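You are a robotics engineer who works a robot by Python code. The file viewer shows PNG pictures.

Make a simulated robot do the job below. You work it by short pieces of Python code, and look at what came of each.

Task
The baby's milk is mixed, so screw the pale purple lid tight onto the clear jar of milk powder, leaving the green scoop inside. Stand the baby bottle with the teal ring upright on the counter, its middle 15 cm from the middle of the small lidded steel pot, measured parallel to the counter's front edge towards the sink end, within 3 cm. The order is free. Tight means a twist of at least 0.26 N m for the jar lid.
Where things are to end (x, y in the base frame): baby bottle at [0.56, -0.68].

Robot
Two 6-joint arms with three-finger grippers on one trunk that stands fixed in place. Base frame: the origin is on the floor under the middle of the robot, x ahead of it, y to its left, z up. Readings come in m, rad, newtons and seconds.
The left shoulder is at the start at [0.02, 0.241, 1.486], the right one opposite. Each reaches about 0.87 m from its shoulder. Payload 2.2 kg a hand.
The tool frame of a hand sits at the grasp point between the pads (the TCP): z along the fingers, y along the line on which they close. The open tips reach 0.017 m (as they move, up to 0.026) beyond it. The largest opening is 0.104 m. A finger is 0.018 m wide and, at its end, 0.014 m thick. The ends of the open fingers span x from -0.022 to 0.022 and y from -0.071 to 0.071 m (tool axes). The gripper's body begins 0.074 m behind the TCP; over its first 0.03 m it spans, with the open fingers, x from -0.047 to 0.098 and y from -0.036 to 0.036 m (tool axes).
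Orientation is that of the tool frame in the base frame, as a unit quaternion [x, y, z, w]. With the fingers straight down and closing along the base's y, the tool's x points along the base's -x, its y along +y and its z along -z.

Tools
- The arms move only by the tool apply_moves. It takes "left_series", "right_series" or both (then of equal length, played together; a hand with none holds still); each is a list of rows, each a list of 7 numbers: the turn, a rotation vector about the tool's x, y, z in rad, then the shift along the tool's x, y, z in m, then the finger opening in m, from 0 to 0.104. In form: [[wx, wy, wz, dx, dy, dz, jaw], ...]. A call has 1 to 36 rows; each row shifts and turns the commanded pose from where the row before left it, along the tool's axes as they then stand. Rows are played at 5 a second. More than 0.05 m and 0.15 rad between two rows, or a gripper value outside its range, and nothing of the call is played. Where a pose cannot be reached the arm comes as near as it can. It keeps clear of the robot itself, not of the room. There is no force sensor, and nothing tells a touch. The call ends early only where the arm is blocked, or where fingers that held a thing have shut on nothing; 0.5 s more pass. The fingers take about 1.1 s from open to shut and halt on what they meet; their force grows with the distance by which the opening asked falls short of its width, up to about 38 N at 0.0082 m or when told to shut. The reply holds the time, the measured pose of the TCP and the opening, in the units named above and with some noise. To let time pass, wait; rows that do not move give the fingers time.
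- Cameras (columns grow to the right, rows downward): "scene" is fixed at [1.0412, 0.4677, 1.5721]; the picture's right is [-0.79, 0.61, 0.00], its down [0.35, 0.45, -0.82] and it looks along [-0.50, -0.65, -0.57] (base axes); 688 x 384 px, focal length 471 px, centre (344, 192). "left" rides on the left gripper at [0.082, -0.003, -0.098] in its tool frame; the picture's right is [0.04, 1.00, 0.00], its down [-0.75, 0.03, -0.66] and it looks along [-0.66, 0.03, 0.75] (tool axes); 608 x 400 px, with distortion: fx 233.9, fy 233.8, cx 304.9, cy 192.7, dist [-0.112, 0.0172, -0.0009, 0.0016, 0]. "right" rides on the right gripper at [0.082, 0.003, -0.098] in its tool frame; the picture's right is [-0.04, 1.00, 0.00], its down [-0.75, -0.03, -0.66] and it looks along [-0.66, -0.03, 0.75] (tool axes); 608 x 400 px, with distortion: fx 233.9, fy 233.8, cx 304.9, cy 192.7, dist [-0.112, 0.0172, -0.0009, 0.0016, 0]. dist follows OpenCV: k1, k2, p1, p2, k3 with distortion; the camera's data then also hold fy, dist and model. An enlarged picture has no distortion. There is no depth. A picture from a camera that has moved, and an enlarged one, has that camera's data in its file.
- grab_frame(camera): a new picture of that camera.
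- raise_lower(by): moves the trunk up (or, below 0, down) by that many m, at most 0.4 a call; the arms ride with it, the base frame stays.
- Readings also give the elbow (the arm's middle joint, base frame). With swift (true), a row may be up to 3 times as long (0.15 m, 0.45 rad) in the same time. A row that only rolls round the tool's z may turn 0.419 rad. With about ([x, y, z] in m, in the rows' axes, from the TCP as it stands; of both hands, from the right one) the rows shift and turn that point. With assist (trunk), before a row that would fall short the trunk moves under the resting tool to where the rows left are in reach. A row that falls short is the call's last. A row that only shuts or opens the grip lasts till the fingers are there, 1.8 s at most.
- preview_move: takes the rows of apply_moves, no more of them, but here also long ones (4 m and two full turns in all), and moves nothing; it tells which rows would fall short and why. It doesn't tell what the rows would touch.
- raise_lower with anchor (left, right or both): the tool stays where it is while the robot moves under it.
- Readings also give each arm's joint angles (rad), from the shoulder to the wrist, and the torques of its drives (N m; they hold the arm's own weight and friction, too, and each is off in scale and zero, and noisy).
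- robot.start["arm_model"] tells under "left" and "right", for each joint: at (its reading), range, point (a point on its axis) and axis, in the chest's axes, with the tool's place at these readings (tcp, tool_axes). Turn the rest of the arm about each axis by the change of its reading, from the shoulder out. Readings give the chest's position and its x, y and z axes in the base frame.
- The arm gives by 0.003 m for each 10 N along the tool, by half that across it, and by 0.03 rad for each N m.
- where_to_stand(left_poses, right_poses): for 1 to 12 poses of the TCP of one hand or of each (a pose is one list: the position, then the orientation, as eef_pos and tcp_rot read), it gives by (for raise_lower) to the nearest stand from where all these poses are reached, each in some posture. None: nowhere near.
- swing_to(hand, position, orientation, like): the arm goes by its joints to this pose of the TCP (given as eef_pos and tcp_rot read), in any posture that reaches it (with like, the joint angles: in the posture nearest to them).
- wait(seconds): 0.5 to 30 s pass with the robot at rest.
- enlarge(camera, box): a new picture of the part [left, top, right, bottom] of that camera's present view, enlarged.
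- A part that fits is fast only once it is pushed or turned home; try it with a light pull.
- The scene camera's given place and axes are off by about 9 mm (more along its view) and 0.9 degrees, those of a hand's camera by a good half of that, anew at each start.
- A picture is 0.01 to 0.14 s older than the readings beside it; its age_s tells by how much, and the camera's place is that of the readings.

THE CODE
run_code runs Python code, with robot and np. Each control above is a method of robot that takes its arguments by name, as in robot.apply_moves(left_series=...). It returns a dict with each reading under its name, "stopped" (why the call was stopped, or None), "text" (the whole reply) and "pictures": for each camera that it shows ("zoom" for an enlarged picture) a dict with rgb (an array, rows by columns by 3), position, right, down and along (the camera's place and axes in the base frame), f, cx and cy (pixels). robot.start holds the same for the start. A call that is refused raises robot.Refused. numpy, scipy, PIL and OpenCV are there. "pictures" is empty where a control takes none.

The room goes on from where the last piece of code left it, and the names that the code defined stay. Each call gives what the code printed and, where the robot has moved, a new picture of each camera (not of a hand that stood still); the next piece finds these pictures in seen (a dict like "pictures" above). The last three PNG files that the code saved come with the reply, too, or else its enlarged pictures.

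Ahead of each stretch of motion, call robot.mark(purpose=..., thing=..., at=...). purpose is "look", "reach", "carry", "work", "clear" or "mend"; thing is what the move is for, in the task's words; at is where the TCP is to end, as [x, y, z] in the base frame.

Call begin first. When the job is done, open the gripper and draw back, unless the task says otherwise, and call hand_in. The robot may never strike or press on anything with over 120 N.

Request:
begin()

```text
The code runs in /workdir/runs/start0.
t: 0.0
left_eef_pos: [0.6145, 0.2409, 1.1114]
left_tcp_rot: [0.0, 1.0, 0.001, 0.0]
left_gripper_width: 0.1041
left_joint angles: [0.852, 0.0, 0.0, 0.946, 0.0, -1.796, 0.0]
left_joint torques: [17.05, -1.47, -1.63, 9.95, -0.22, -0.05, -0.05]
left_elbow: [0.2986, 0.24, 1.2811]
right_eef_pos: [0.3093, -0.4046, 1.1977]
right_tcp_rot: [0.0, 1.0, 0.0, 0.0]
right_gripper_width: 0.1042
right_joint angles: [-0.124, 1.337, 0.0, 2.253, 1.309, -1.618, 0.66]
right_joint torques: [10.06, 10.21, -0.28, 1.22, 0.05, -0.07, -0.05]
right_elbow: [0.0409, -0.5755, 1.4037]
trunk travel left (down, up): [-0.678, 0.064]
chest position: [0.0007, -0.0006, 1.4853]
chest axes: [[1.0, 0.0002, -0.0013], [-0.0002, 1.0, 0.0001], [0.0013, -0.0001, 1.0]]
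at 0 s; pictures: scene, right, left
```

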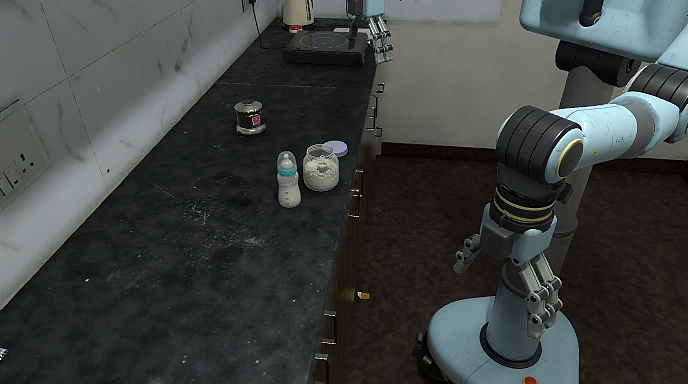

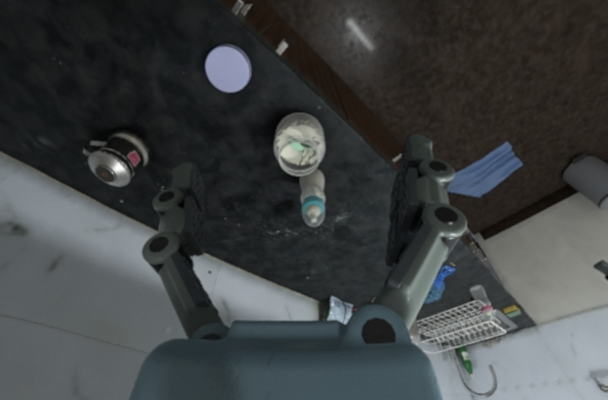

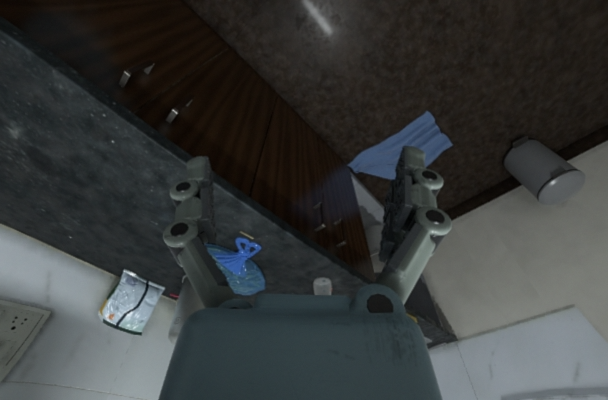

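```python
import numpy as np, cv2
from PIL import Image
print(robot.start.keys())
for k,v in robot.start['pictures'].items():
    print(k, {a:(b if a!='rgb' else b.shape) for a,b in v.items()})
print(robot.start['arm_model'])
z1=robot.enlarge(camera='scene', box=[260,125,375,215])
print(z1['text'])
print({a:(b if a!='rgb' else b.shape) for a,b in z1['pictures']['zoom'].items()})
z2=robot.enlarge(camera='right', box=[190,30,370,240])
print({a:(b if a!='rgb' else b.shape) for a,b in z2['pictures']['zoom'].items()})
z3=robot.enlarge(camera='scene', box=[205,85,295,150])
```

```text
dict_keys(['stopped', 'text', 't', 'left_eef_pos', 'left_tcp_rot', 'left_gripper_width', 'left_joint angles', 'left_joint torques', 'left_elbow', 'right_eef_pos', 'right_tcp_rot', 'right_gripper_width', 'right_joint angles', 'right_joint torques', 'right_elbow', 'trunk travel left (down, up)', 'chest position', 'chest axes', 'pictures', 'arm_model'])
scene {'position': array([1.0412, 0.4677, 1.5721]), 'right': array([-0.7949,  0.6067,  0.    ]), 'down': array([ 0.347 ,  0.4546, -0.8203]), 'along': array([-0.4977, -0.6521, -0.5719]), 'f': 471.1, 'cx': 344.0, 'cy': 192.0, 'age_s': 0.1, 'rgb': (384, 688, 3)}
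right {'position': array([ 0.2276, -0.4006,  1.2955]), 'right': array([3.870e-02, 9.992e-01, 2.000e-04]), 'down': array([ 0.7537, -0.0293,  0.6565]), 'along': array([ 0.6561, -0.0252, -0.7543]), 'f': 233.9, 'cx': 304.9, 'cy': 192.7, 'fy': 233.8, 'dist': array([-0.112 ,  0.0172, -0.0009,  0.0016,  0.    ]), 'model': 'radial', 'age_s': 0.023, 'rgb': (400, 608, 3)}
left {'position': array([0.531 , 0.2378, 1.2084]), 'right': array([-3.940e-02,  9.992e-01, -8.000e-04]), 'down': array([0.7537, 0.0303, 0.6564]), 'along': array([ 0.656 ,  0.0251, -0.7543]), 'f': 233.9, 'cx': 304.9, 'cy': 192.7, 'fy': 233.8, 'dist': array([-0.112 ,  0.0172, -0.0009,  0.0016,  0.    ]), 'model': 'radial', 'age_s': 0.043, 'rgb': (400, 608, 3)}
{'left': {'at': [0.85102, 0.0, 0.0, 0.94614, 0.0, -1.79612, 0.0], 'range': [[-1.15192, 2.96706], [-0.40143, 2.56563], [0.0, 0.0], [0.03491, 2.51327], [-2.86234, 2.86234], [-2.00713, 2.00713], [-3.00197, 3.00197]], 'point': [[0.0195, 0.1704, 0.0002], [0.0195, 0.2414, 0.0002], [0.0969, 0.2414, -0.0676], [0.2977, 0.2414, -0.203], [0.4033, 0.2414, -0.2099], [0.6132, 0.2414, -0.1615], [0.6133, 0.2414, -0.2165]], 'axis': [[0.0, -1.0, 0.0001], [0.6589, 0.0001, 0.7522], [0.0, 0.0, 0.0], [0.0, -1.0, 0.0001], [-0.9744, 0.0, -0.2248], [0.0, -1.0, 0.0001], [-0.0013, 0.0001, 1.0]], 'slides': [False, False, False, False, False, False, False], 'tcp': [0.6135, 0.2413, -0.3736], 'tool_axes': [[-1.0, 0.0, -0.0013], [0.0, 1.0, -0.0001], [0.0013, -0.0001, -1.0]]}, 'right': {'at': [-0.12462, 1.33605, 0.0, 2.25305, 1.30952, -1.61879, 0.66061], 'range': [[-1.15192, 2.96706], [-0.40143, 2.56563], [0.0, 0.0], [0.03491, 2.51327], [-2.86234, 2.86234], [-2.00713, 2.00713], [-3.00197, 3.00197]], 'point': [[0.0195, -0.17, 0.0003], [0.0195, -0.241, 0.0003], [0.0165, -0.3411, -0.0235], [0.0397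, -0.5748, -0.0826], [0.138, -0.5356, -0.0855], [0.3078, -0.4035, -0.0749], [0.3079, -0.4035, -0.1299]], 'axis': [[0.0, -1.0, 0.0001], [-0.9923, 0.0, 0.124], [0.0, 0.0, 0.0], [0.1206, -0.2324, 0.9651], [0.7884, 0.6133, 0.0491], [0.614, -0.7893, 0.0008], [0.0015, 0.0001, -1.0]], 'slides': [False, False, False, False, False, False, False], 'tcp': [0.3082, -0.4035, -0.2871], 'tool_axes': [[-1.0, -0.0005, -0.0015], [-0.0005, 1.0, 0.0001], [0.0015, 0.0001, -1.0]]}}
4.27 times; it has an f, cx and cy of its own
{'position': array([1.0412, 0.4677, 1.5721]), 'right': array([-0.7949,  0.6067,  0.    ]), 'down': array([ 0.347 ,  0.4546, -0.8203]), 'along': array([-0.4977, -0.6521, -0.5719]), 'f': 2010.1, 'cx': 457.1, 'cy': 285.9, 'age_s': 0.1, 'rgb': (384, 688, 3)}
{'position': array([ 0.2276, -0.4006,  1.2955]), 'right': array([3.870e-02, 9.992e-01, 2.000e-04]), 'down': array([ 0.7537, -0.0293,  0.6565]), 'along': array([ 0.6561, -0.0252, -0.7543]), 'f': 409.5, 'cx': 353.6, 'cy': 310.8, 'age_s': 0.023, 'rgb': (397, 608, 3)}
at 0 s; pictures: 002_zoom.png, 003_zoom.png, 004_zoom.png
```

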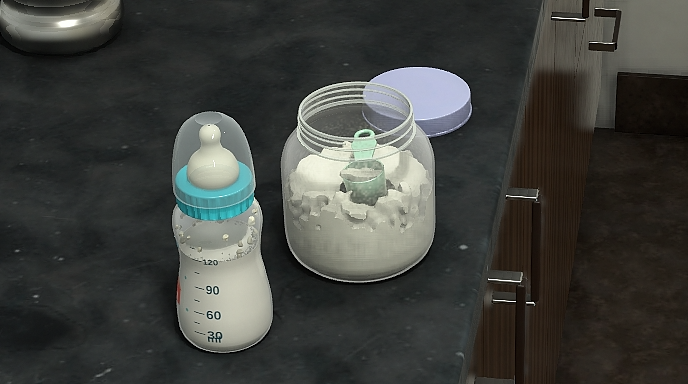

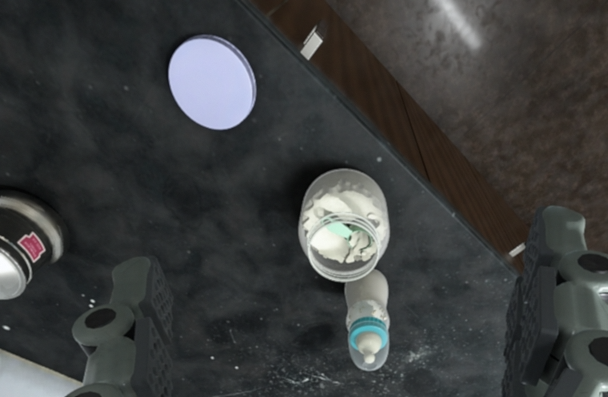

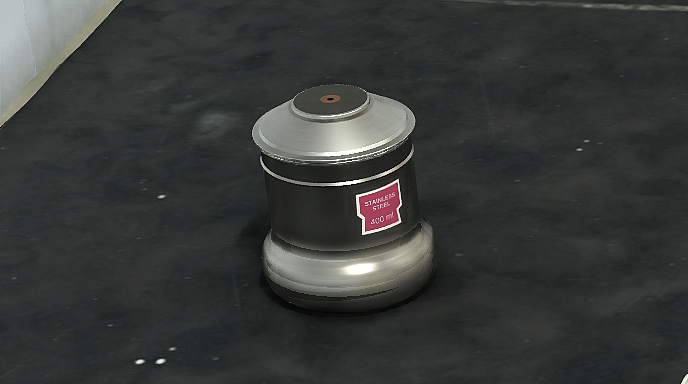

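```python
from scipy.spatial.transform import Rotation as Rot
from scipy.optimize import least_squares
def ray(p,u,v):
    if 'dist' in p and p.get('dist') is not None:
        K=np.array([[p['f'],0,p['cx']],[0,p.get('fy',p['f']),p['cy']],[0,0,1]])
        x,y=cv2.undistortPointsIter(np.array([[[u,v]]],float),K,np.array(p['dist']),None,None,(3,100,1e-9))[0,0]
    else:
        x=(u-p['cx'])/p['f']; y=(v-p['cy'])/p['f']
    d=x*np.array(p['right'])+y*np.array(p['down'])+np.array(p['along'])
    return np.array(p['position']), d/np.linalg.norm(d)
def proj(p,X):
    X=np.atleast_2d(X)-np.array(p['position'])
    c=np.stack([X@p['right'],X@p['down'],X@p['along']],1)
    if 'dist' in p and p.get('dist') is not None:
        K=np.array([[p['f'],0,p['cx']],[0,p.get('fy',p['f']),p['cy']],[0,0,1]])
        return cv2.projectPoints(c,np.zeros(3),np.zeros(3),K,np.array(p['dist']))[0][:,0]
    return np.stack([p['f']*c[:,0]/c[:,2]+p['cx'],p['f']*c[:,1]/c[:,2]+p['cy']],1)
def onz(p,u,v,z):
    o,d=ray(p,u,v); return o+d*(z-o[2])/d[2]
def tri(*rs):
    A=np.zeros((3,3));b=np.zeros(3)
    for o,d in rs:
        M=np.eye(3)-np.outer(d,d);A+=M;b+=M@o
    X=np.linalg.solve(A,b)
    return X,[np.linalg.norm(np.cross(X-o,d)) for o,d in rs]
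np.set_printoptions(precision=4,suppress=True)
S1=z1['pictures']['zoom'];R1=z2['pictures']['zoom'];S3=z3['pictures']['zoom']
R0=robot.start['pictures']['right'];S0=robot.start['pictures']['scene'];L0=robot.start['pictures']['left']
print('lid top',tri(ray(S1,417,93),ray(R1,211,84)))
print('jar top',tri(ray(S1,356,111),ray(R1,343,249)))
print('nipple',tri(ray(S1,209,127),ray(R1,369,359)))
print('pot',tri(ray(S3,330,99),ray(R0,105,173)))
Rj=robot.enlarge(camera='right', box=[250,105,350,180])['pictures']['zoom']
Rl=robot.enlarge(camera='right', box=[180,35,280,102])['pictures']['zoom']
Rb=robot.enlarge(camera='right', box=[265,165,365,232])['pictures']['zoom']
```

```text
lid top (array([ 0.3122, -0.5348,  0.874 ]), [np.float64(0.00047783118766924756), np.float64(0.00047783118766926854)])
jar top (array([ 0.4421, -0.4191,  0.9575]), [np.float64(1.6704412024664287e-05), np.float64(1.6704412024740974e-05)])
nipple (array([ 0.5569, -0.3969,  0.9971]), [np.float64(0.0003697418970507757), np.float64(0.0003697418970508019)])
pot (array([ 0.4532, -0.7945,  0.9639]), [np.float64(0.0016888345118111652), np.float64(0.0016888345118109117)])
at 0 s; pictures: 005_zoom.png, 006_zoom.png, 007_zoom.png
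```

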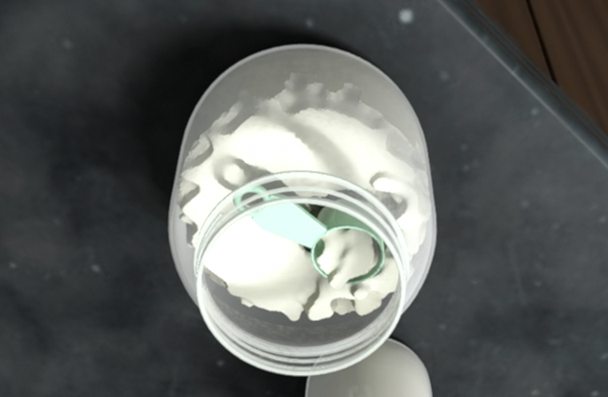

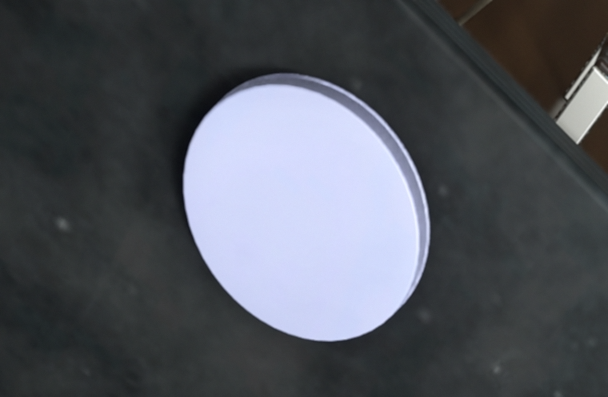

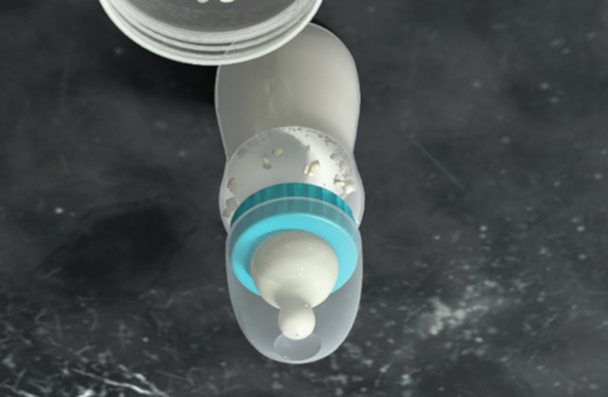

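```python
Sj=robot.enlarge(camera='scene', box=[270,134,385,198])['pictures']['zoom']
Sb=robot.enlarge(camera='scene', box=[232,147,347,211])['pictures']['zoom']
def save(p,name,scale=2,pts=None,curves=None,crop=None):
    im=cv2.resize(p['rgb'],None,fx=scale,fy=scale,interpolation=cv2.INTER_CUBIC).copy()
    if curves:
        for c in curves:
            q=(proj(p,c)+0.5)*scale-0.5
            for a in q: cv2.circle(im,(int(round(a[0])),int(round(a[1]))),1,(255,0,0),-1)
    if crop is not None:
        l,t,r,b=[int(c*scale) for c in crop]; im=im[t:b,l:r]
    Image.fromarray(im).save(name)
def circ(c,r,n=60):
    t=np.linspace(0,2*np.pi,n,endpoint=False)
    return np.stack([c[0]+r*np.cos(t),c[1]+r*np.sin(t),c[2]+0*t],1)
save(Sj,'a.png');save(Sb,'b.png');save(S0,'c.png')
```

```text
at 0 s; pictures: a.png, b.png, c.png
```

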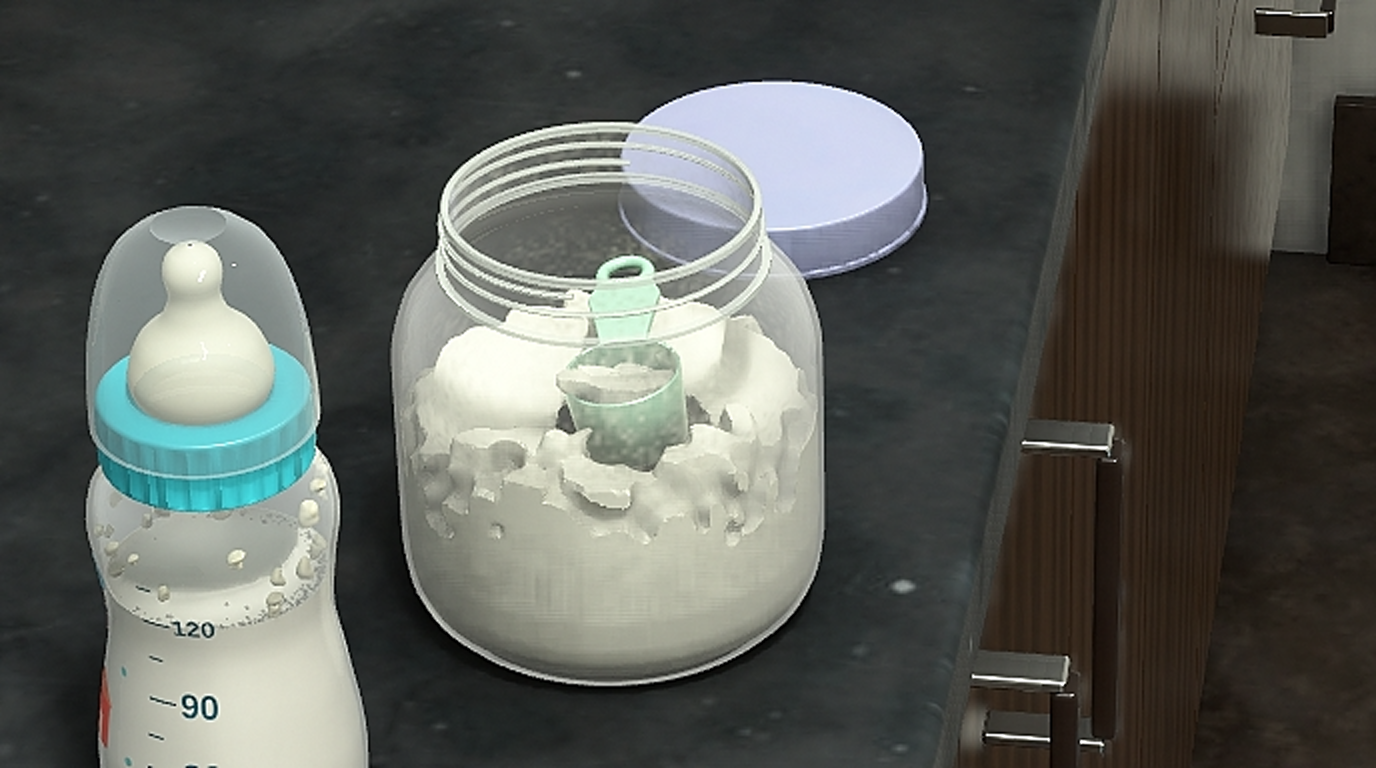

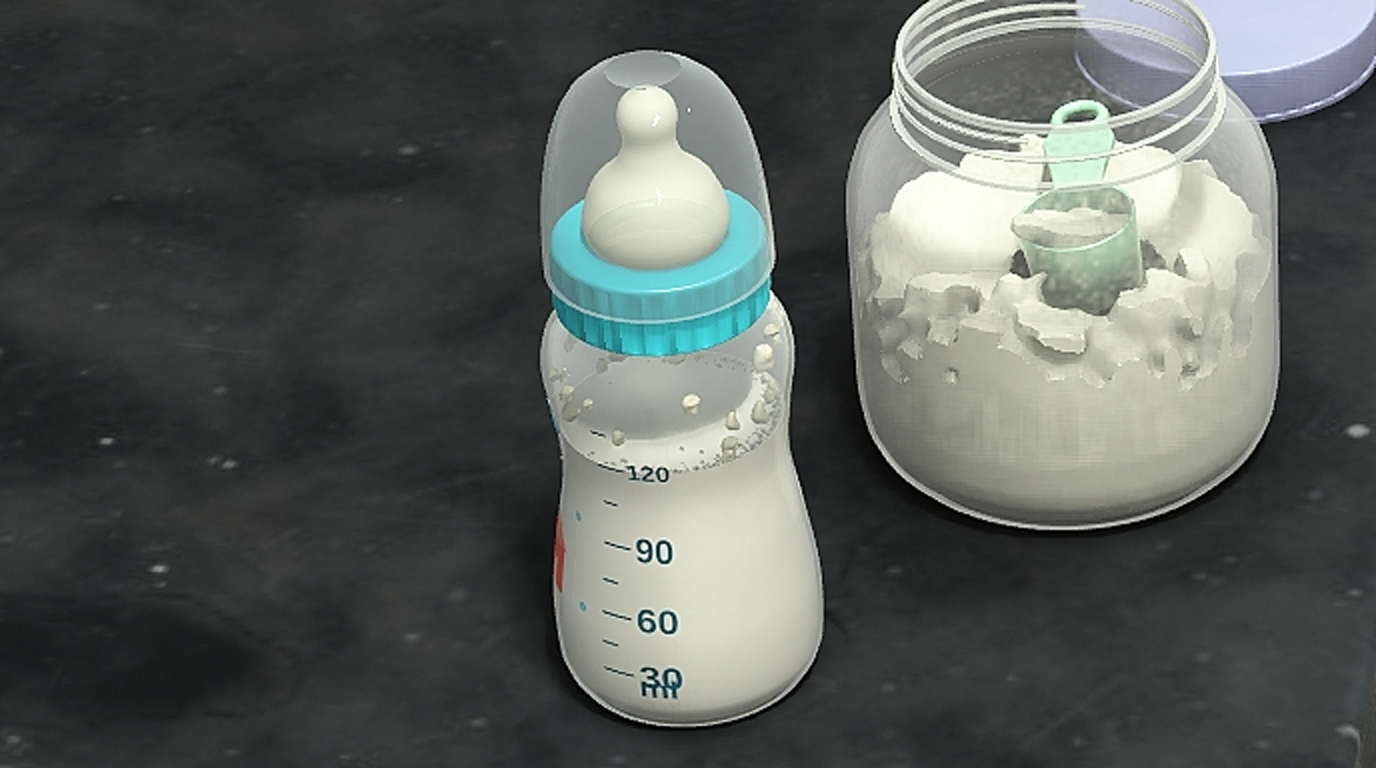

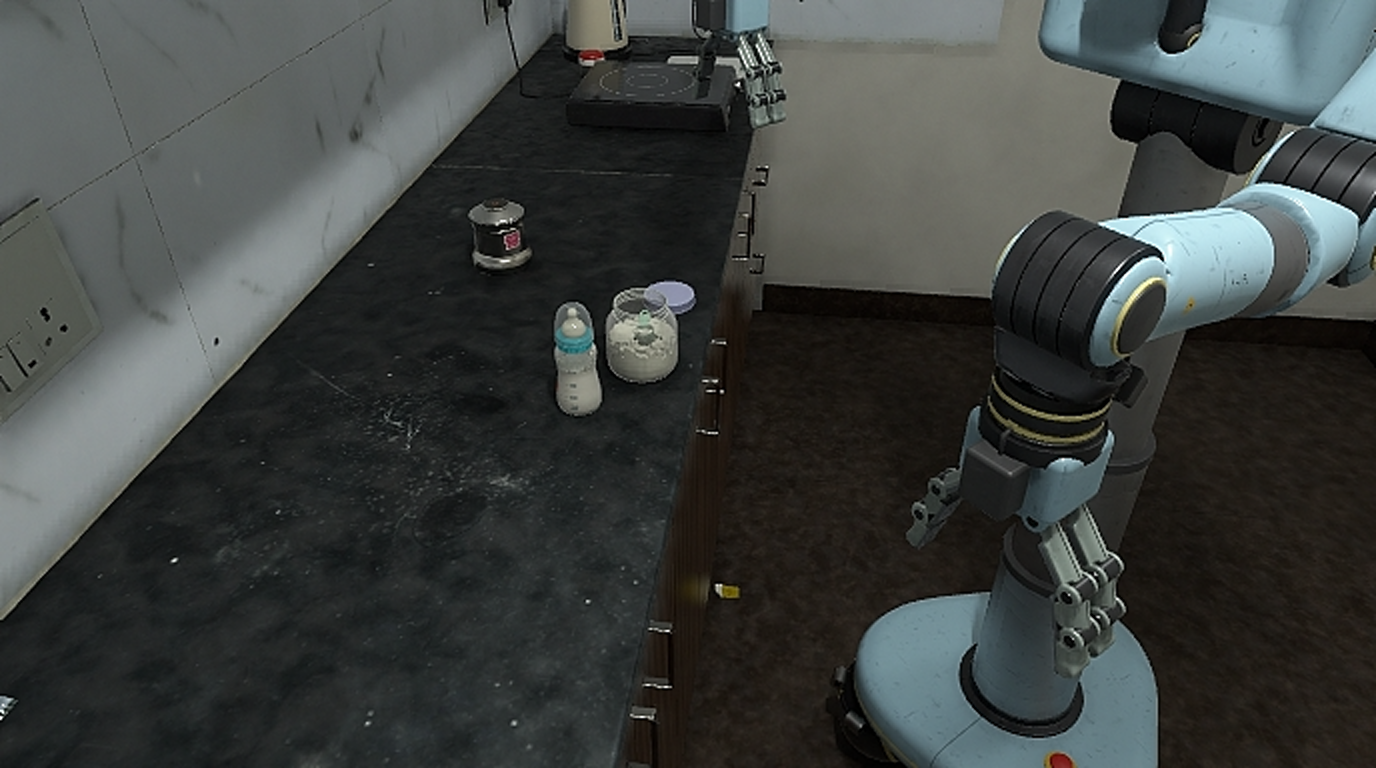

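```python
def fitcirc(obs,x0):
    def res(x):
        r=[]
        for p,pts in obs:
            for u,v in pts:
                P=onz(p,u,v,x[2]); r.append(np.hypot(P[0]-x[0],P[1]-x[1])-x[3])
        return np.array(r)
    s=least_squares(res,x0,x_scale=0.01)
    return s.x, np.abs(s.fun).max()
h=lambda pts:[((u+.5)/2-.5,(v+.5)/2-.5) for u,v in pts]
lidS=h([(622,155),(923,157),(775,81),(790,229),(880,102),(670,99),(880,208)])
lidR=[(183,185),(272,84),(420,232),(330,341),(215,107),(380,143),(240,304),(393,316)]
print('lid',fitcirc([(Sj,lidS),(Rl,lidR)],[.31,-.53,.87,.036]))
jarS=h([(440,208),(763,205),(605,122),(600,290),(490,146),(715,147),(490,268),(715,265)])
jarR=[(197,280),(403,282),(300,192),(303,376),(230,350),(375,349),(228,216),(372,217)]
print('jar',fitcirc([(Sj,jarS),(Rj,jarR)],[.44,-.42,.957,.034]))
# speck on counter
print('speck',tri(ray(Sj,*h([(902,586)])[0]),ray(Rj,406,16)))
for z in (0.85,0.86):
    print([onz(S0,u/2,v/2,z) for u,v in [(614,760),(668,520),(700,370),(742,178),(752,130)]])
    print([onz(S0,u/2,v/2,z) for u,v in [(0,622),(433,166)]])
```

```text
lid (array([ 0.3141, -0.5344,  0.8749,  0.0378]), np.float64(0.0025791306998126304))
jar (array([ 0.4441, -0.4182,  0.9589,  0.0353]), np.float64(0.0022365101333617285))
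speck (array([ 0.3925, -0.3785,  0.8596]), [np.float64(0.001455135545423003), np.float64(0.0014551355454229696)])
[array([0.8029, 0.0515, 0.85  ]), array([ 0.5906, -0.1593,  0.85  ]), array([ 0.3794, -0.3723,  0.85  ]), array([-0.0977, -0.8507,  0.85  ]), array([-0.2871, -1.0422,  0.85  ])]
[array([ 1.1991, -0.4409,  0.85  ]), array([ 0.3555, -1.2737,  0.85  ])]
[array([0.8062, 0.0572, 0.86  ]), array([ 0.5969, -0.1506,  0.86  ]), array([ 0.3886, -0.3607,  0.86  ]), array([-0.0819, -0.8325,  0.86  ]), array([-0.2687, -1.0213,  0.86  ])]
[array([ 1.1969, -0.4283,  0.86  ]), array([ 0.365 , -1.2496,  0.86  ])]
at 0 s; pictures: none, as the robot has not moved
```

```python
AM=robot.start['arm_model']
def fk(side,q,chest=None,axes=None):
    m=AM[side]; R=np.eye(3); t=np.zeros(3); pts=[]
    for i in range(7):
        a=np.array(m['axis'][i]);p=np.array(m['point'][i])
        pts.append(R@p+t)
        if np.linalg.norm(a)<.5: continue
        Ri=Rot.from_rotvec(a/np.linalg.norm(a)*(q[i]-m['at'][i])).as_matrix()
        t=R@(p-Ri@p)+t; R=R@Ri
    P=R@np.array(m['tcp'])+t; T=R@np.array(m['tool_axes']).T
    c=np.array(robot.start['chest position'] if chest is None else chest)
    A=np.array(robot.start['chest axes'] if axes is None else axes).T
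    return c+A@P, A@T, [c+A@p for p in pts]
def ik(side,P,T,q0,chest=None):
    m=AM[side]; idx=[0,1,3,4,5,6]
    lo=np.array([m['range'][i][0] for i in idx]);hi=np.array([m['range'][i][1] for i in idx])
    def res(x):
        q=np.zeros(7);q[idx]=x
        p,t,_=fk(side,q,chest)
        return np.r_[p-P,0.2*Rot.from_matrix(t@T.T).as_rotvec()]
    s=least_squares(res,np.clip(np.array(q0)[idx],lo+1e-4,hi-1e-4),bounds=(lo,hi))
    q=np.zeros(7);q[idx]=s.x
    return q,np.linalg.norm(s.fun)
D0=np.array([[-1,0,0],[0,1,0],[0,0,-1.]]).T
def down(roll): return D0@Rot.from_rotvec([0,0,roll]).as_matrix()
q0=robot.start['right_joint angles']
for P in [(0.314,-0.534,0.98),(0.314,-0.534,0.885),(0.443,-0.419,1.0),(0.443,-0.419,0.965),(0.557,-0.397,0.96),(0.56,-0.68,0.96)]:
    print(P,ik('right',np.array(P),down(0),q0))
def side_pose(az,pitch,flip=False):
    z=np.array([np.cos(az)*np.cos(pitch),np.sin(az)*np.cos(pitch),-np.sin(pitch)])
    y=np.array([np.sin(az),-np.cos(az),0])*(-1 if flip else 1)
    return np.stack([np.cross(y,z),y,z],1)
for az in (-1.57,-1.2,-0.8):
    T=side_pose(az,0.2)
    print(az,robot.where_to_stand(left_poses=[[0.443,-0.419,0.905]+list(Rot.from_matrix(T).as_quat())])['text'])
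print(robot.where_to_stand(right_poses=[[0.314,-0.534,0.885,0,1,0,0],[0.443,-0.419,0.965,0,1,0,0],[0.557,-0.397,0.96,0,1,0,0],[0.56,-0.68,0.96,0,1,0,0]])['text'])
d=(np.array([0.443,-0.419,0.92])-Sj['position'])@Sj['along'];print('jar dia',216/Sj['f']*d)
d=(np.array([0.557,-0.397,0.92])-Sj['position'])@Sj['along'];print('bottle dia',np.array([268,230,253,220,233])/2/Sj['f']*d)
```

```text
(0.314, -0.534, 0.98) (array([-0.205 ,  0.9106,  0.    ,  1.5815,  0.9089, -1.3714,  0.0089]), np.float64(3.1111701746211958e-12))
(0.314, -0.534, 0.885) (array([-0.0788,  0.6772,  0.    ,  1.2681,  0.7162, -1.2581, -0.1974]), np.float64(2.6032399339137104e-13))
(0.443, -0.419, 1.0) (array([ 0.2522,  0.4475,  0.    ,  1.4545,  0.4375, -1.7169, -0.0505]), np.float64(4.849573190194617e-13))
(0.443, -0.419, 0.965) (array([ 0.2508,  0.4146,  0.    ,  1.3556,  0.4017, -1.623 , -0.086 ]), np.float64(5.3844086604354655e-12))
(0.557, -0.397, 0.96) (array([ 0.6951,  0.2601,  0.    ,  0.7034,  0.2015, -1.4176, -0.1996]), np.float64(2.9833849332200787e-14))
(0.56, -0.68, 0.96) (array([ 0.8978,  0.6035,  0.    ,  0.1839,  0.3783, -0.9653, -0.6362]), np.float64(0.0743992013348872))
-1.57 by: None
-1.2 by: None
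-0.8 by: None
by: None
jar dia 0.09570958850452367
bottle dia [0.056  0.0481 0.0529 0.046  0.0487]
at 0 s; pictures: scene
```

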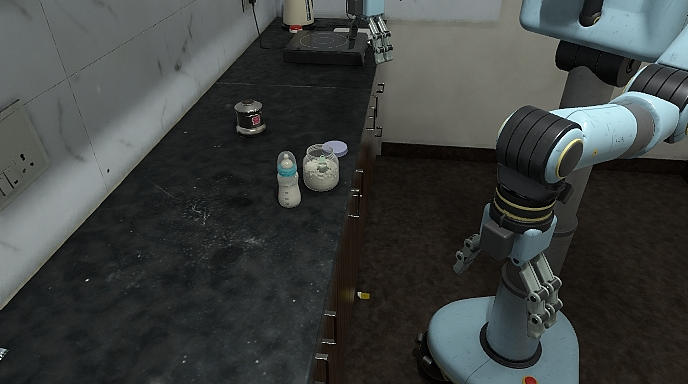

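```python
from scipy.spatial.transform import Slerp
from scipy.interpolate import PchipInterpolator
def meas(r,side='right'): return np.array(r[side+'_eef_pos']),Rot.from_quat(r[side+'_tcp_rot']).as_matrix()
def rows_from(start,poses,jaws):
    P,T=start;rows=[]
    if np.isscalar(jaws): jaws=[jaws]*len(poses)
    for (p,t),j in zip(poses,jaws):
        rows.append([float(a) for a in np.r_[Rot.from_matrix(T.T@t).as_rotvec(),T.T@(p-P),j]])
        P,T=p,t
    return rows
def ease(n,a=0.25):
    t=(np.arange(n)+.5)/n; v=np.minimum(1,np.minimum(t,1-t)/a); return np.cumsum(v)/v.sum()
def bez(ctrl,s):
    c=np.array(ctrl,float)
    while len(c)>1: c=c[:-1]*(1-s)+c[1:]*s
    return c[0]
def path(ctrl,T0,T1,n,a=0.25):
    sl=Slerp([0,1],Rot.from_matrix([T0,T1]))
    return [(bez(ctrl,s),sl(min(s,1)).as_matrix()) for s in ease(n,a)]
def lim(rows):
    r=np.array(rows);return np.linalg.norm(r[:,:3],axis=1).max(),np.linalg.norm(r[:,3:6],axis=1).max()
def show(r,side='right'):
    print('t',r['t'],'stopped',r['stopped'])
    for k in ('eef_pos','tcp_rot','gripper_width','joint angles','joint torques'): print(' ',k,r[side+'_'+k])
    print('  chest',r['chest position'])
cmd=meas(robot.start)
ps=path([cmd[0],[0.314,-0.534,1.11],[0.314,-0.534,0.955]],cmd[1],down(-1.3),12)
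rows=rows_from(cmd,ps,0.104);print(lim(rows))
pv=robot.preview_move(right_series=rows);print({k:v for k,v in pv.items() if k!='pictures'})
# wide enlargements from the start pose, for later multi-view fitting
Rw=robot.enlarge(camera='right', box=[60,20,400,244])['pictures']['zoom']
Rw2=robot.enlarge(camera='right', box=[240,170,390,269])['pictures']['zoom']
Rp=robot.enlarge(camera='right', box=[60,120,180,199])['pictures']['zoom']
```

```text
(np.float64(0.14444444444444463), np.float64(0.03195740248902356))
{'stopped': None, 'text': "right hand would fall short: row 3, 4, 6 (row 3: the arm can't take that pose from this posture; short by 0.03 m and 0.122 rad; another posture of the arm reaches the last pose; with assist the robot looks for a place from which the rows are in reach)", 'right hand would fall short': "row 3, 4, 6 (row 3: the arm can't take that pose from this posture; short by 0.03 m and 0.122 rad; another posture of the arm reaches the last pose; with assist the robot looks for a place from which the rows are in reach)"}
at 0 s; pictures: scene, 016_zoom.png, 017_zoom.png, 018_zoom.png
```

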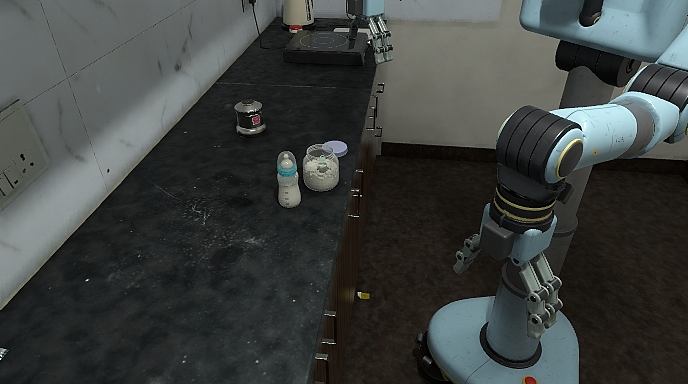

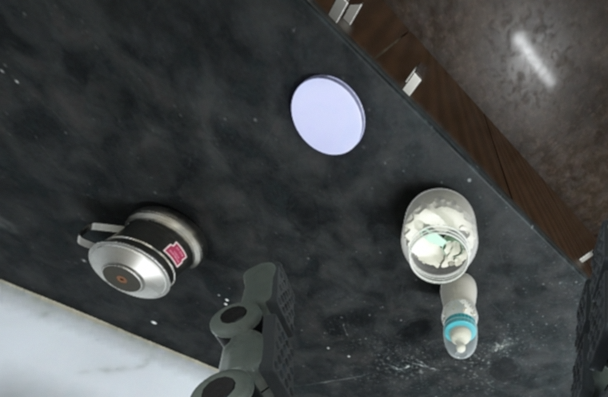

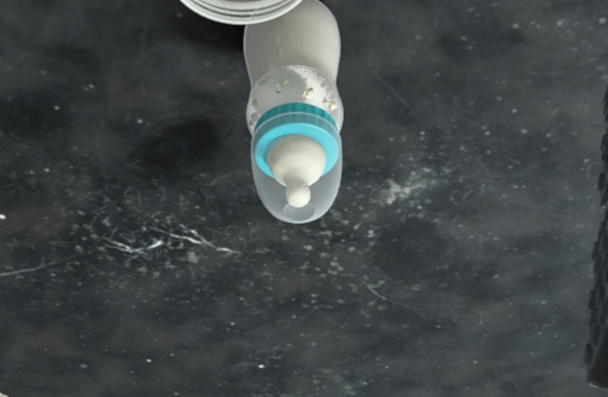

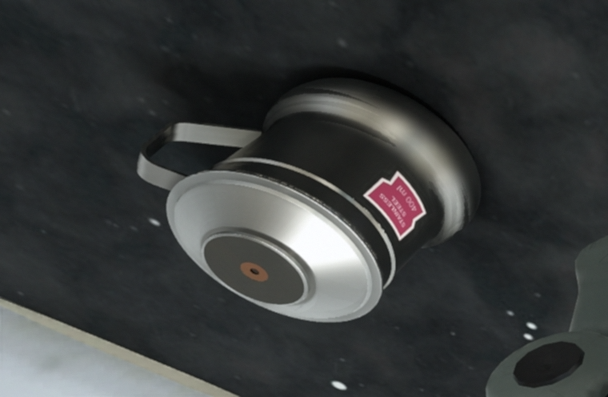

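```python
def trace(ps,q,side='right',chest=None):
    for p,t in ps:
        q,e=ik(side,p,t,q,chest);print(p,q,round(e,4))
    return q
trace(ps,q0)
ps=path([cmd[0],[0.312,-0.41,1.10],[0.314,-0.534,1.04],[0.314,-0.534,0.955]],cmd[1],down(-1.3),13)
rows=rows_from(cmd,ps,0.104);print(lim(rows))
trace(ps,q0)
print(robot.preview_move(right_series=rows)['text'])
```

```text
[ 0.3095 -0.4093  1.1944] [-0.1566  1.3793  0.      2.2386  1.3235 -1.564   0.6297] 0.0
[ 0.31   -0.4231  1.1843] [-0.2967  1.5709  0.      2.202   1.3922 -1.3348  0.5566] 0.0009
[ 0.3107 -0.4441  1.1666] [-0.3484  1.5709  0.      2.1339  1.3804 -1.2915  0.3747] 0.0041
[ 0.3115 -0.4665  1.1438] [-0.4137  1.5709  0.      2.0564  1.37   -1.2228  0.1615] 0.0047
[ 0.3122 -0.4857  1.1193] [-0.4828  1.5709  0.      1.9861  1.3627 -1.1376 -0.0435] 0.0019
[ 0.3128 -0.5017  1.0932] [-0.39    1.362   0.      1.9119  1.2426 -1.2713 -0.3002] 0.0
[ 0.3133 -0.5144  1.0654] [-0.3274  1.212   0.      1.8298  1.1432 -1.3422 -0.5454] 0.0
[ 0.3136 -0.524   1.0359] [-0.28    1.0916  0.      1.7447  1.0543 -1.3731 -0.7814] 0.0
[ 0.3139 -0.5304  1.0048] [-0.237   0.9848  0.      1.6554  0.9696 -1.3802 -1.0113] 0.0
[ 0.314  -0.5333  0.9776] [-0.2023  0.9025  0.      1.5767  0.9016 -1.3712 -1.1988] 0.0
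[ 0.314  -0.534   0.9607] [-0.1814  0.8553  0.      1.527   0.862  -1.3598 -1.3095] 0.0
[ 0.314 -0.534  0.955] [-0.1743  0.8399  0.      1.5099  0.849  -1.3551 -1.3462] 0.0
(np.float64(0.13307086614173252), np.float64(0.03036614907302238))
[ 0.3094 -0.4049  1.1931] [-0.1231  1.3088  0.      2.2452  1.2885 -1.6346  0.6287] 0.0
[ 0.3098 -0.407   1.1797] [-0.138   1.2626  0.      2.2286  1.2416 -1.6449  0.5422] 0.0
[ 0.3104 -0.4134  1.1583] [-0.171   1.2157  0.      2.1932  1.1823 -1.6315  0.3955] 0.0
[ 0.3111 -0.4262  1.132 ] [-0.2153  1.182   0.      2.1348  1.129  -1.5873  0.2005] 0.0
[ 0.3118 -0.4428  1.1071] [-0.2511  1.1576  0.      2.0648  1.0918 -1.5356 -0.0007] 0.0
[ 0.3124 -0.4616  1.0833] [-0.2727  1.1292  0.      1.9854  1.0621 -1.4891 -0.2091] 0.0
[ 0.3129 -0.481   1.06  ] [-0.2783  1.0917  0.      1.8991  1.0334 -1.4525 -0.424 ] 0.0
[ 0.3133 -0.4994  1.037 ] [-0.2688  1.0448  0.      1.8083  1.0019 -1.4251 -0.6422] 0.0
[ 0.3137 -0.5154  1.0137] [-0.2477  0.9907  0.      1.7161  0.9653 -1.4035 -0.8593] 0.0
[ 0.3139 -0.5272  0.9898] [-0.2189  0.931   0.      1.6258  0.922  -1.384  -1.0706] 0.0
[ 0.314  -0.5326  0.9708] [-0.1943  0.8817  0.      1.5596  0.8835 -1.3685 -1.2267] 0.0
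[ 0.314  -0.5339  0.959 ] [-0.1793  0.8506  0.      1.522   0.8579 -1.3585 -1.3168] 0.0
[ 0.314 -0.534  0.955] [-0.1743  0.8399  0.      1.5099  0.849  -1.3551 -1.3462] 0.0
every row is in reach
at 0 s; pictures: scene
```

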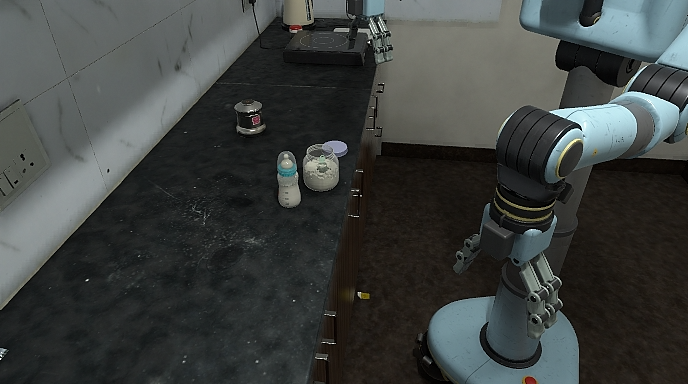

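```python
log=[]
def go(ps,jaw,**kw):
    global cmd,last
    rows=rows_from(cmd,ps,jaw)
    r=robot.apply_moves(right_series=rows,**kw)
    cmd=(np.array(ps[-1][0]),ps[-1][1]);last=r;log.append((cmd,r))
    show(r);P,T=meas(r)
    print('  err',P-cmd[0],Rot.from_matrix(cmd[1].T@T).as_rotvec())
    return r
robot.mark(purpose='reach',thing='pale purple lid',at=[0.314,-0.534,0.885])
r1=go(ps,0.104)
print(r1['text'])
```

```text
t 3.2 stopped None
  eef_pos [0.3124, -0.5335, 0.9551]
  tcp_rot [-0.605, 0.796, 0.0, -0.001]
  gripper_width 0.1042
  joint angles [-0.178, 0.84, 0.0, 1.515, 0.848, -1.354, -1.342]
  joint torques [8.22, 11.49, 0.13, 3.55, 0.04, -0.22, -0.01]
  chest [0.0006, -0.0006, 1.4854]
  err [-0.0016  0.0005  0.0001] [-0.0012  0.0016  0.0002]
t: 3.2
left_eef_pos: [0.6149, 0.2407, 1.111]
left_tcp_rot: [0.0, 1.0, 0.001, 0.0]
left_gripper_width: 0.1041
left_joint angles: [0.853, 0.0, 0.0, 0.942, 0.0, -1.794, 0.0]
left_joint torques: [17.7, -1.05, -1.01, 9.52, -0.22, 0.01, -0.13]
left_elbow: [0.2981, 0.2434, 1.2839]
right_eef_pos: [0.3124, -0.5335, 0.9551]
right_tcp_rot: [-0.605, 0.796, 0.0, -0.001]
right_gripper_width: 0.1042
right_joint angles: [-0.178, 0.84, 0.0, 1.515, 0.848, -1.354, -1.342]
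right_joint torques: [8.22, 11.49, 0.13, 3.55, 0.04, -0.22, -0.01]
right_elbow: [0.0086, -0.496, 1.2556]
right joints allow a turn about the tool's z of: [4.363, -1.571]
trunk travel left (down, up): [-0.678, 0.064]
chest position: [0.0006, -0.0006, 1.4854]
chest axes: [[1.0, 0.0, -0.0013], [0.0, 1.0, 0.0001], [0.0013, -0.0001, 1.0]]
at 3 s; pictures: scene, right
```

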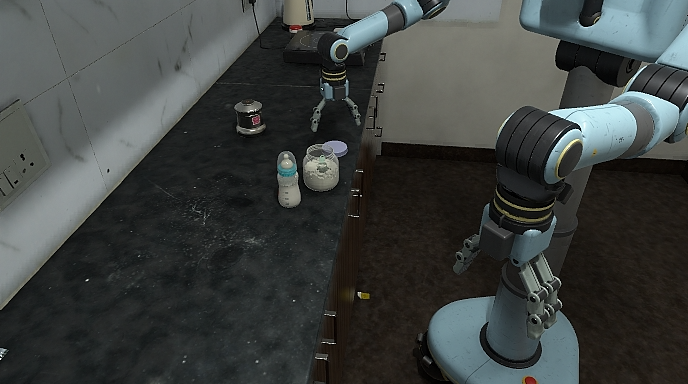

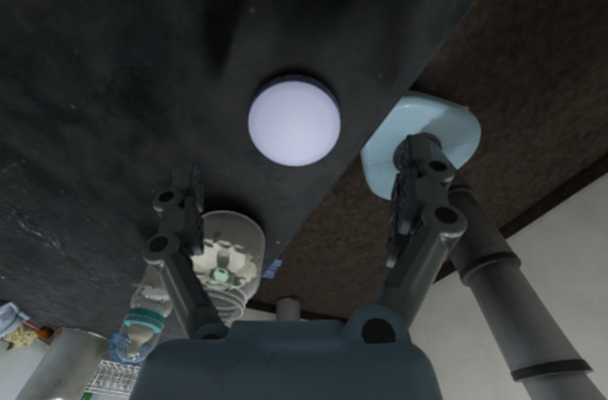

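```python
H1=seen['right'];S_1=seen['scene']
g=robot.grab_frame(camera='right');print(g.keys(),g['text'])
for i in range(3):
    g=robot.grab_frame(camera='right');print(g['pictures']['right']['position'],g['pictures']['right']['along'])
H1l=robot.enlarge(camera='right', box=[215,68,375,173])['pictures']['zoom']
H1j=robot.enlarge(camera='right', box=[90,190,350,361])['pictures']['zoom']
S1g=robot.enlarge(camera='scene', box=[277,96,397,163])['pictures']['zoom']
save(H1l,'a.png',curves=[circ([0.3141,-0.5344,0.8749],0.0378)]);save(H1j,'b.png',curves=[circ([0.4441,-0.4182,0.9589],0.0353),np.array([[0.3925,-0.3785,0.8596],[0.5569,-0.3969,0.9971]])]);save(S1g,'c.png')
```

```text
dict_keys(['stopped', 'text', 'taken', 'pictures']) taken
[ 0.2892 -0.6101  1.0532] [ 0.2001  0.6249 -0.7546]
[ 0.2892 -0.6101  1.0532] [ 0.2001  0.6249 -0.7546]
[ 0.2892 -0.6101  1.0532] [ 0.2001  0.6249 -0.7546]
at 3 s; pictures: a.png, b.png, c.png
```

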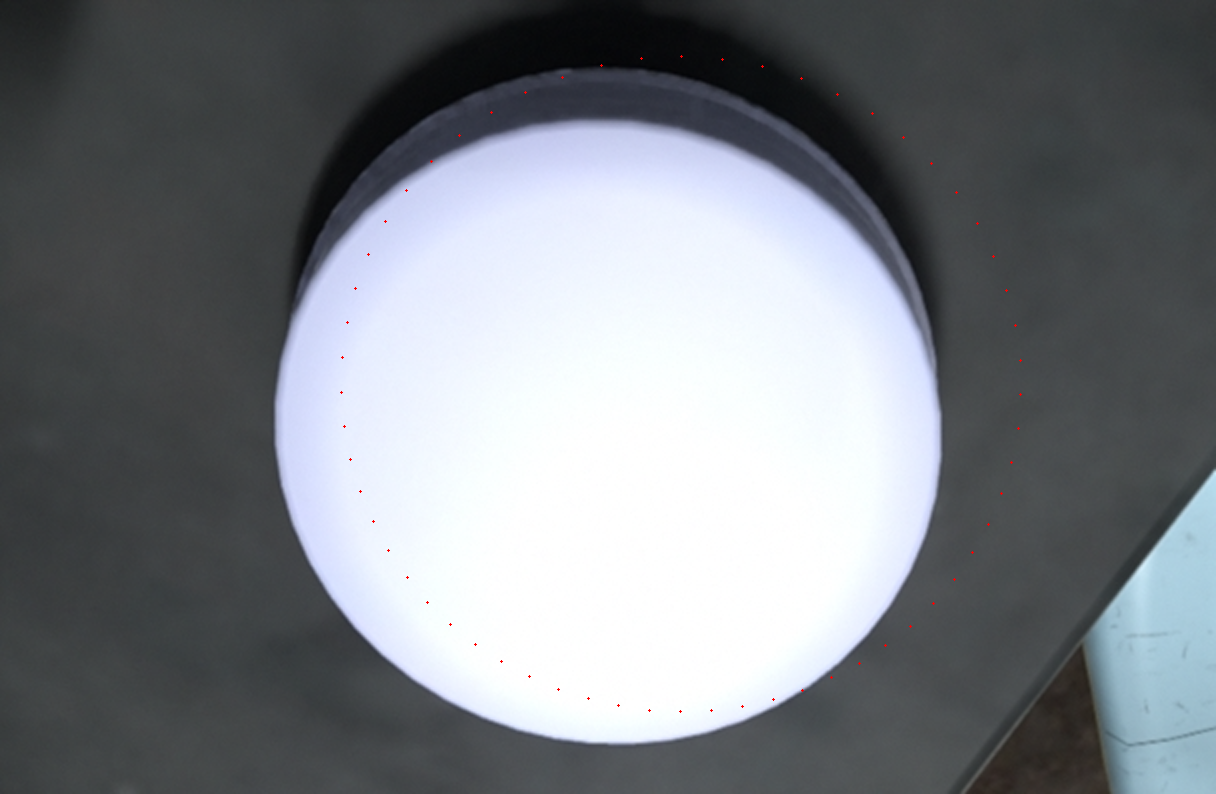

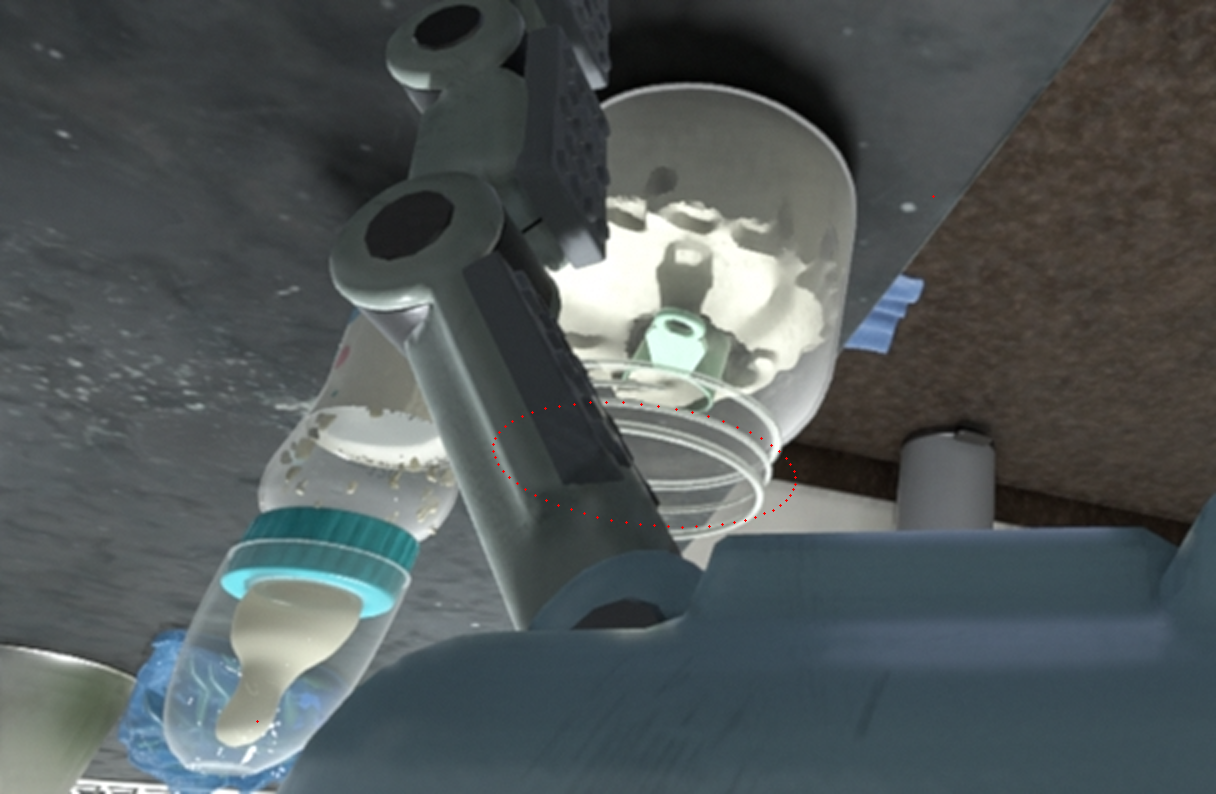

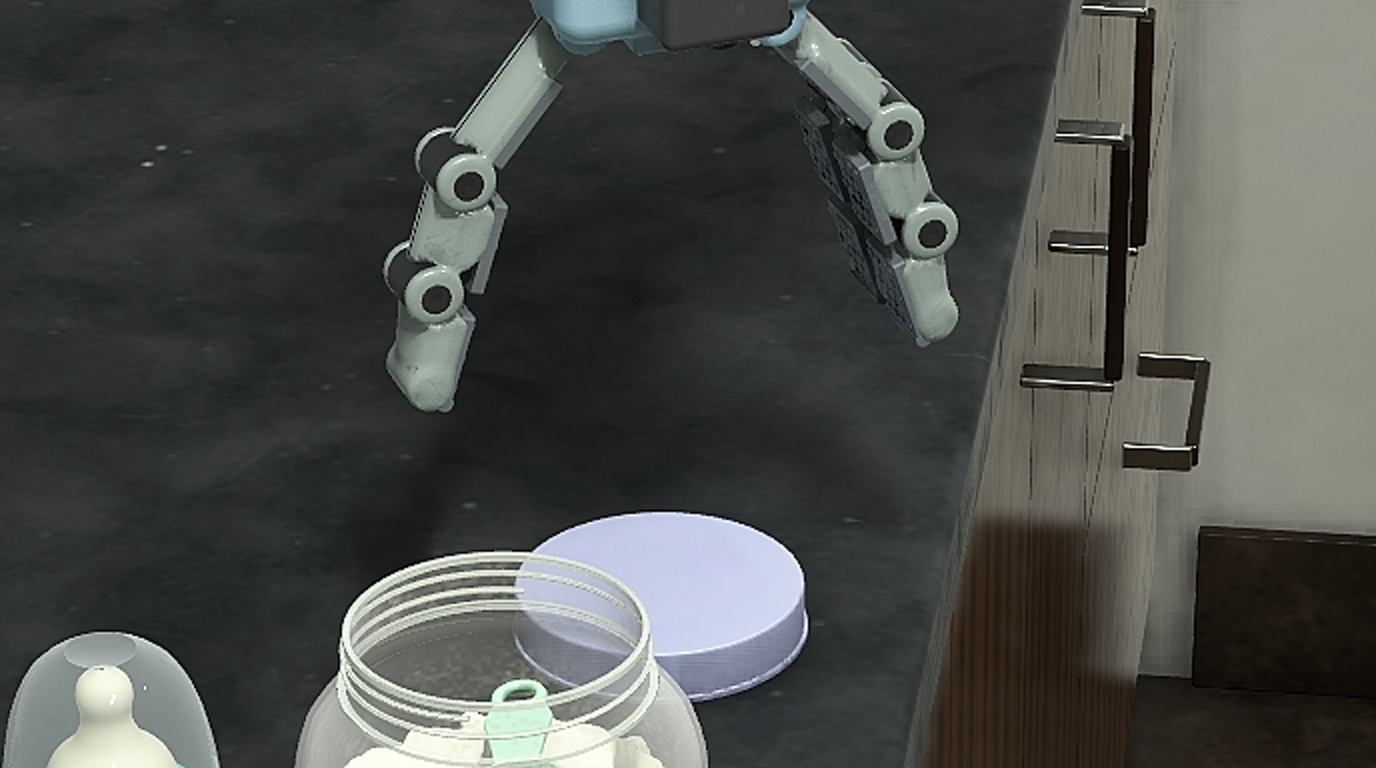

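```python
def tiles(cam,boxes): return [robot.enlarge(camera=cam,box=list(b))['pictures']['zoom'] for b in boxes]
Stiles=tiles('scene',[(l,t,l+120,t+67) for l,t in [(270,100),(270,150),(250,200),(170,100),(170,150),(150,200),(200,240),(270,60),(180,60)]])
H1t=tiles('right',[(l,t,l+200,t+132) for l,t in [(0,0),(150,0),(290,0),(0,100),(160,110),(0,190)]])+[H1j,H1l]
H0t=[Rj,Rl,Rb,Rp,Rw2,R1,Rw]
def ortho(p,z,x0=0.1,x1=0.9,y0=-0.9,y1=-0.1,res=0.0008):
    xs=np.arange(x0,x1,res);ys=np.arange(y0,y1,res)
    X,Y=np.meshgrid(xs,ys);P=np.stack([X.ravel(),Y.ravel(),np.full(X.size,z)],1)
    uv=proj(p,P).astype(np.float32);dep=(P-p['position'])@p['along']
    hh,ww=p['rgb'].shape[:2]
    ok=(dep>0.01)&(uv[:,0]>1)&(uv[:,0]<ww-2)&(uv[:,1]>1)&(uv[:,1]<hh-2)
    g=cv2.cvtColor(p['rgb'],cv2.COLOR_RGB2GRAY).astype(np.float32)
    o=cv2.remap(g,uv[:,0].reshape(X.shape),uv[:,1].reshape(X.shape),cv2.INTER_LINEAR)
    return o,ok.reshape(X.shape)
def mosaic(ts,z):
    out=None
    for p in ts[::-1]:
        o,ok=ortho(p,z)
        if out is None: out=np.zeros_like(o)
        if ok.sum(): out[ok]=(o/np.median(o[ok])*80)[ok]
    return out
for n,ts in zip('abc',(Stiles,H0t,H1t)):
    Image.fromarray(np.clip((mosaic(ts,0.86)-30)*2,0,255).astype(np.uint8)).save(n+'.png')
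```

```text
at 3 s; pictures: a.png, b.png, c.png
```

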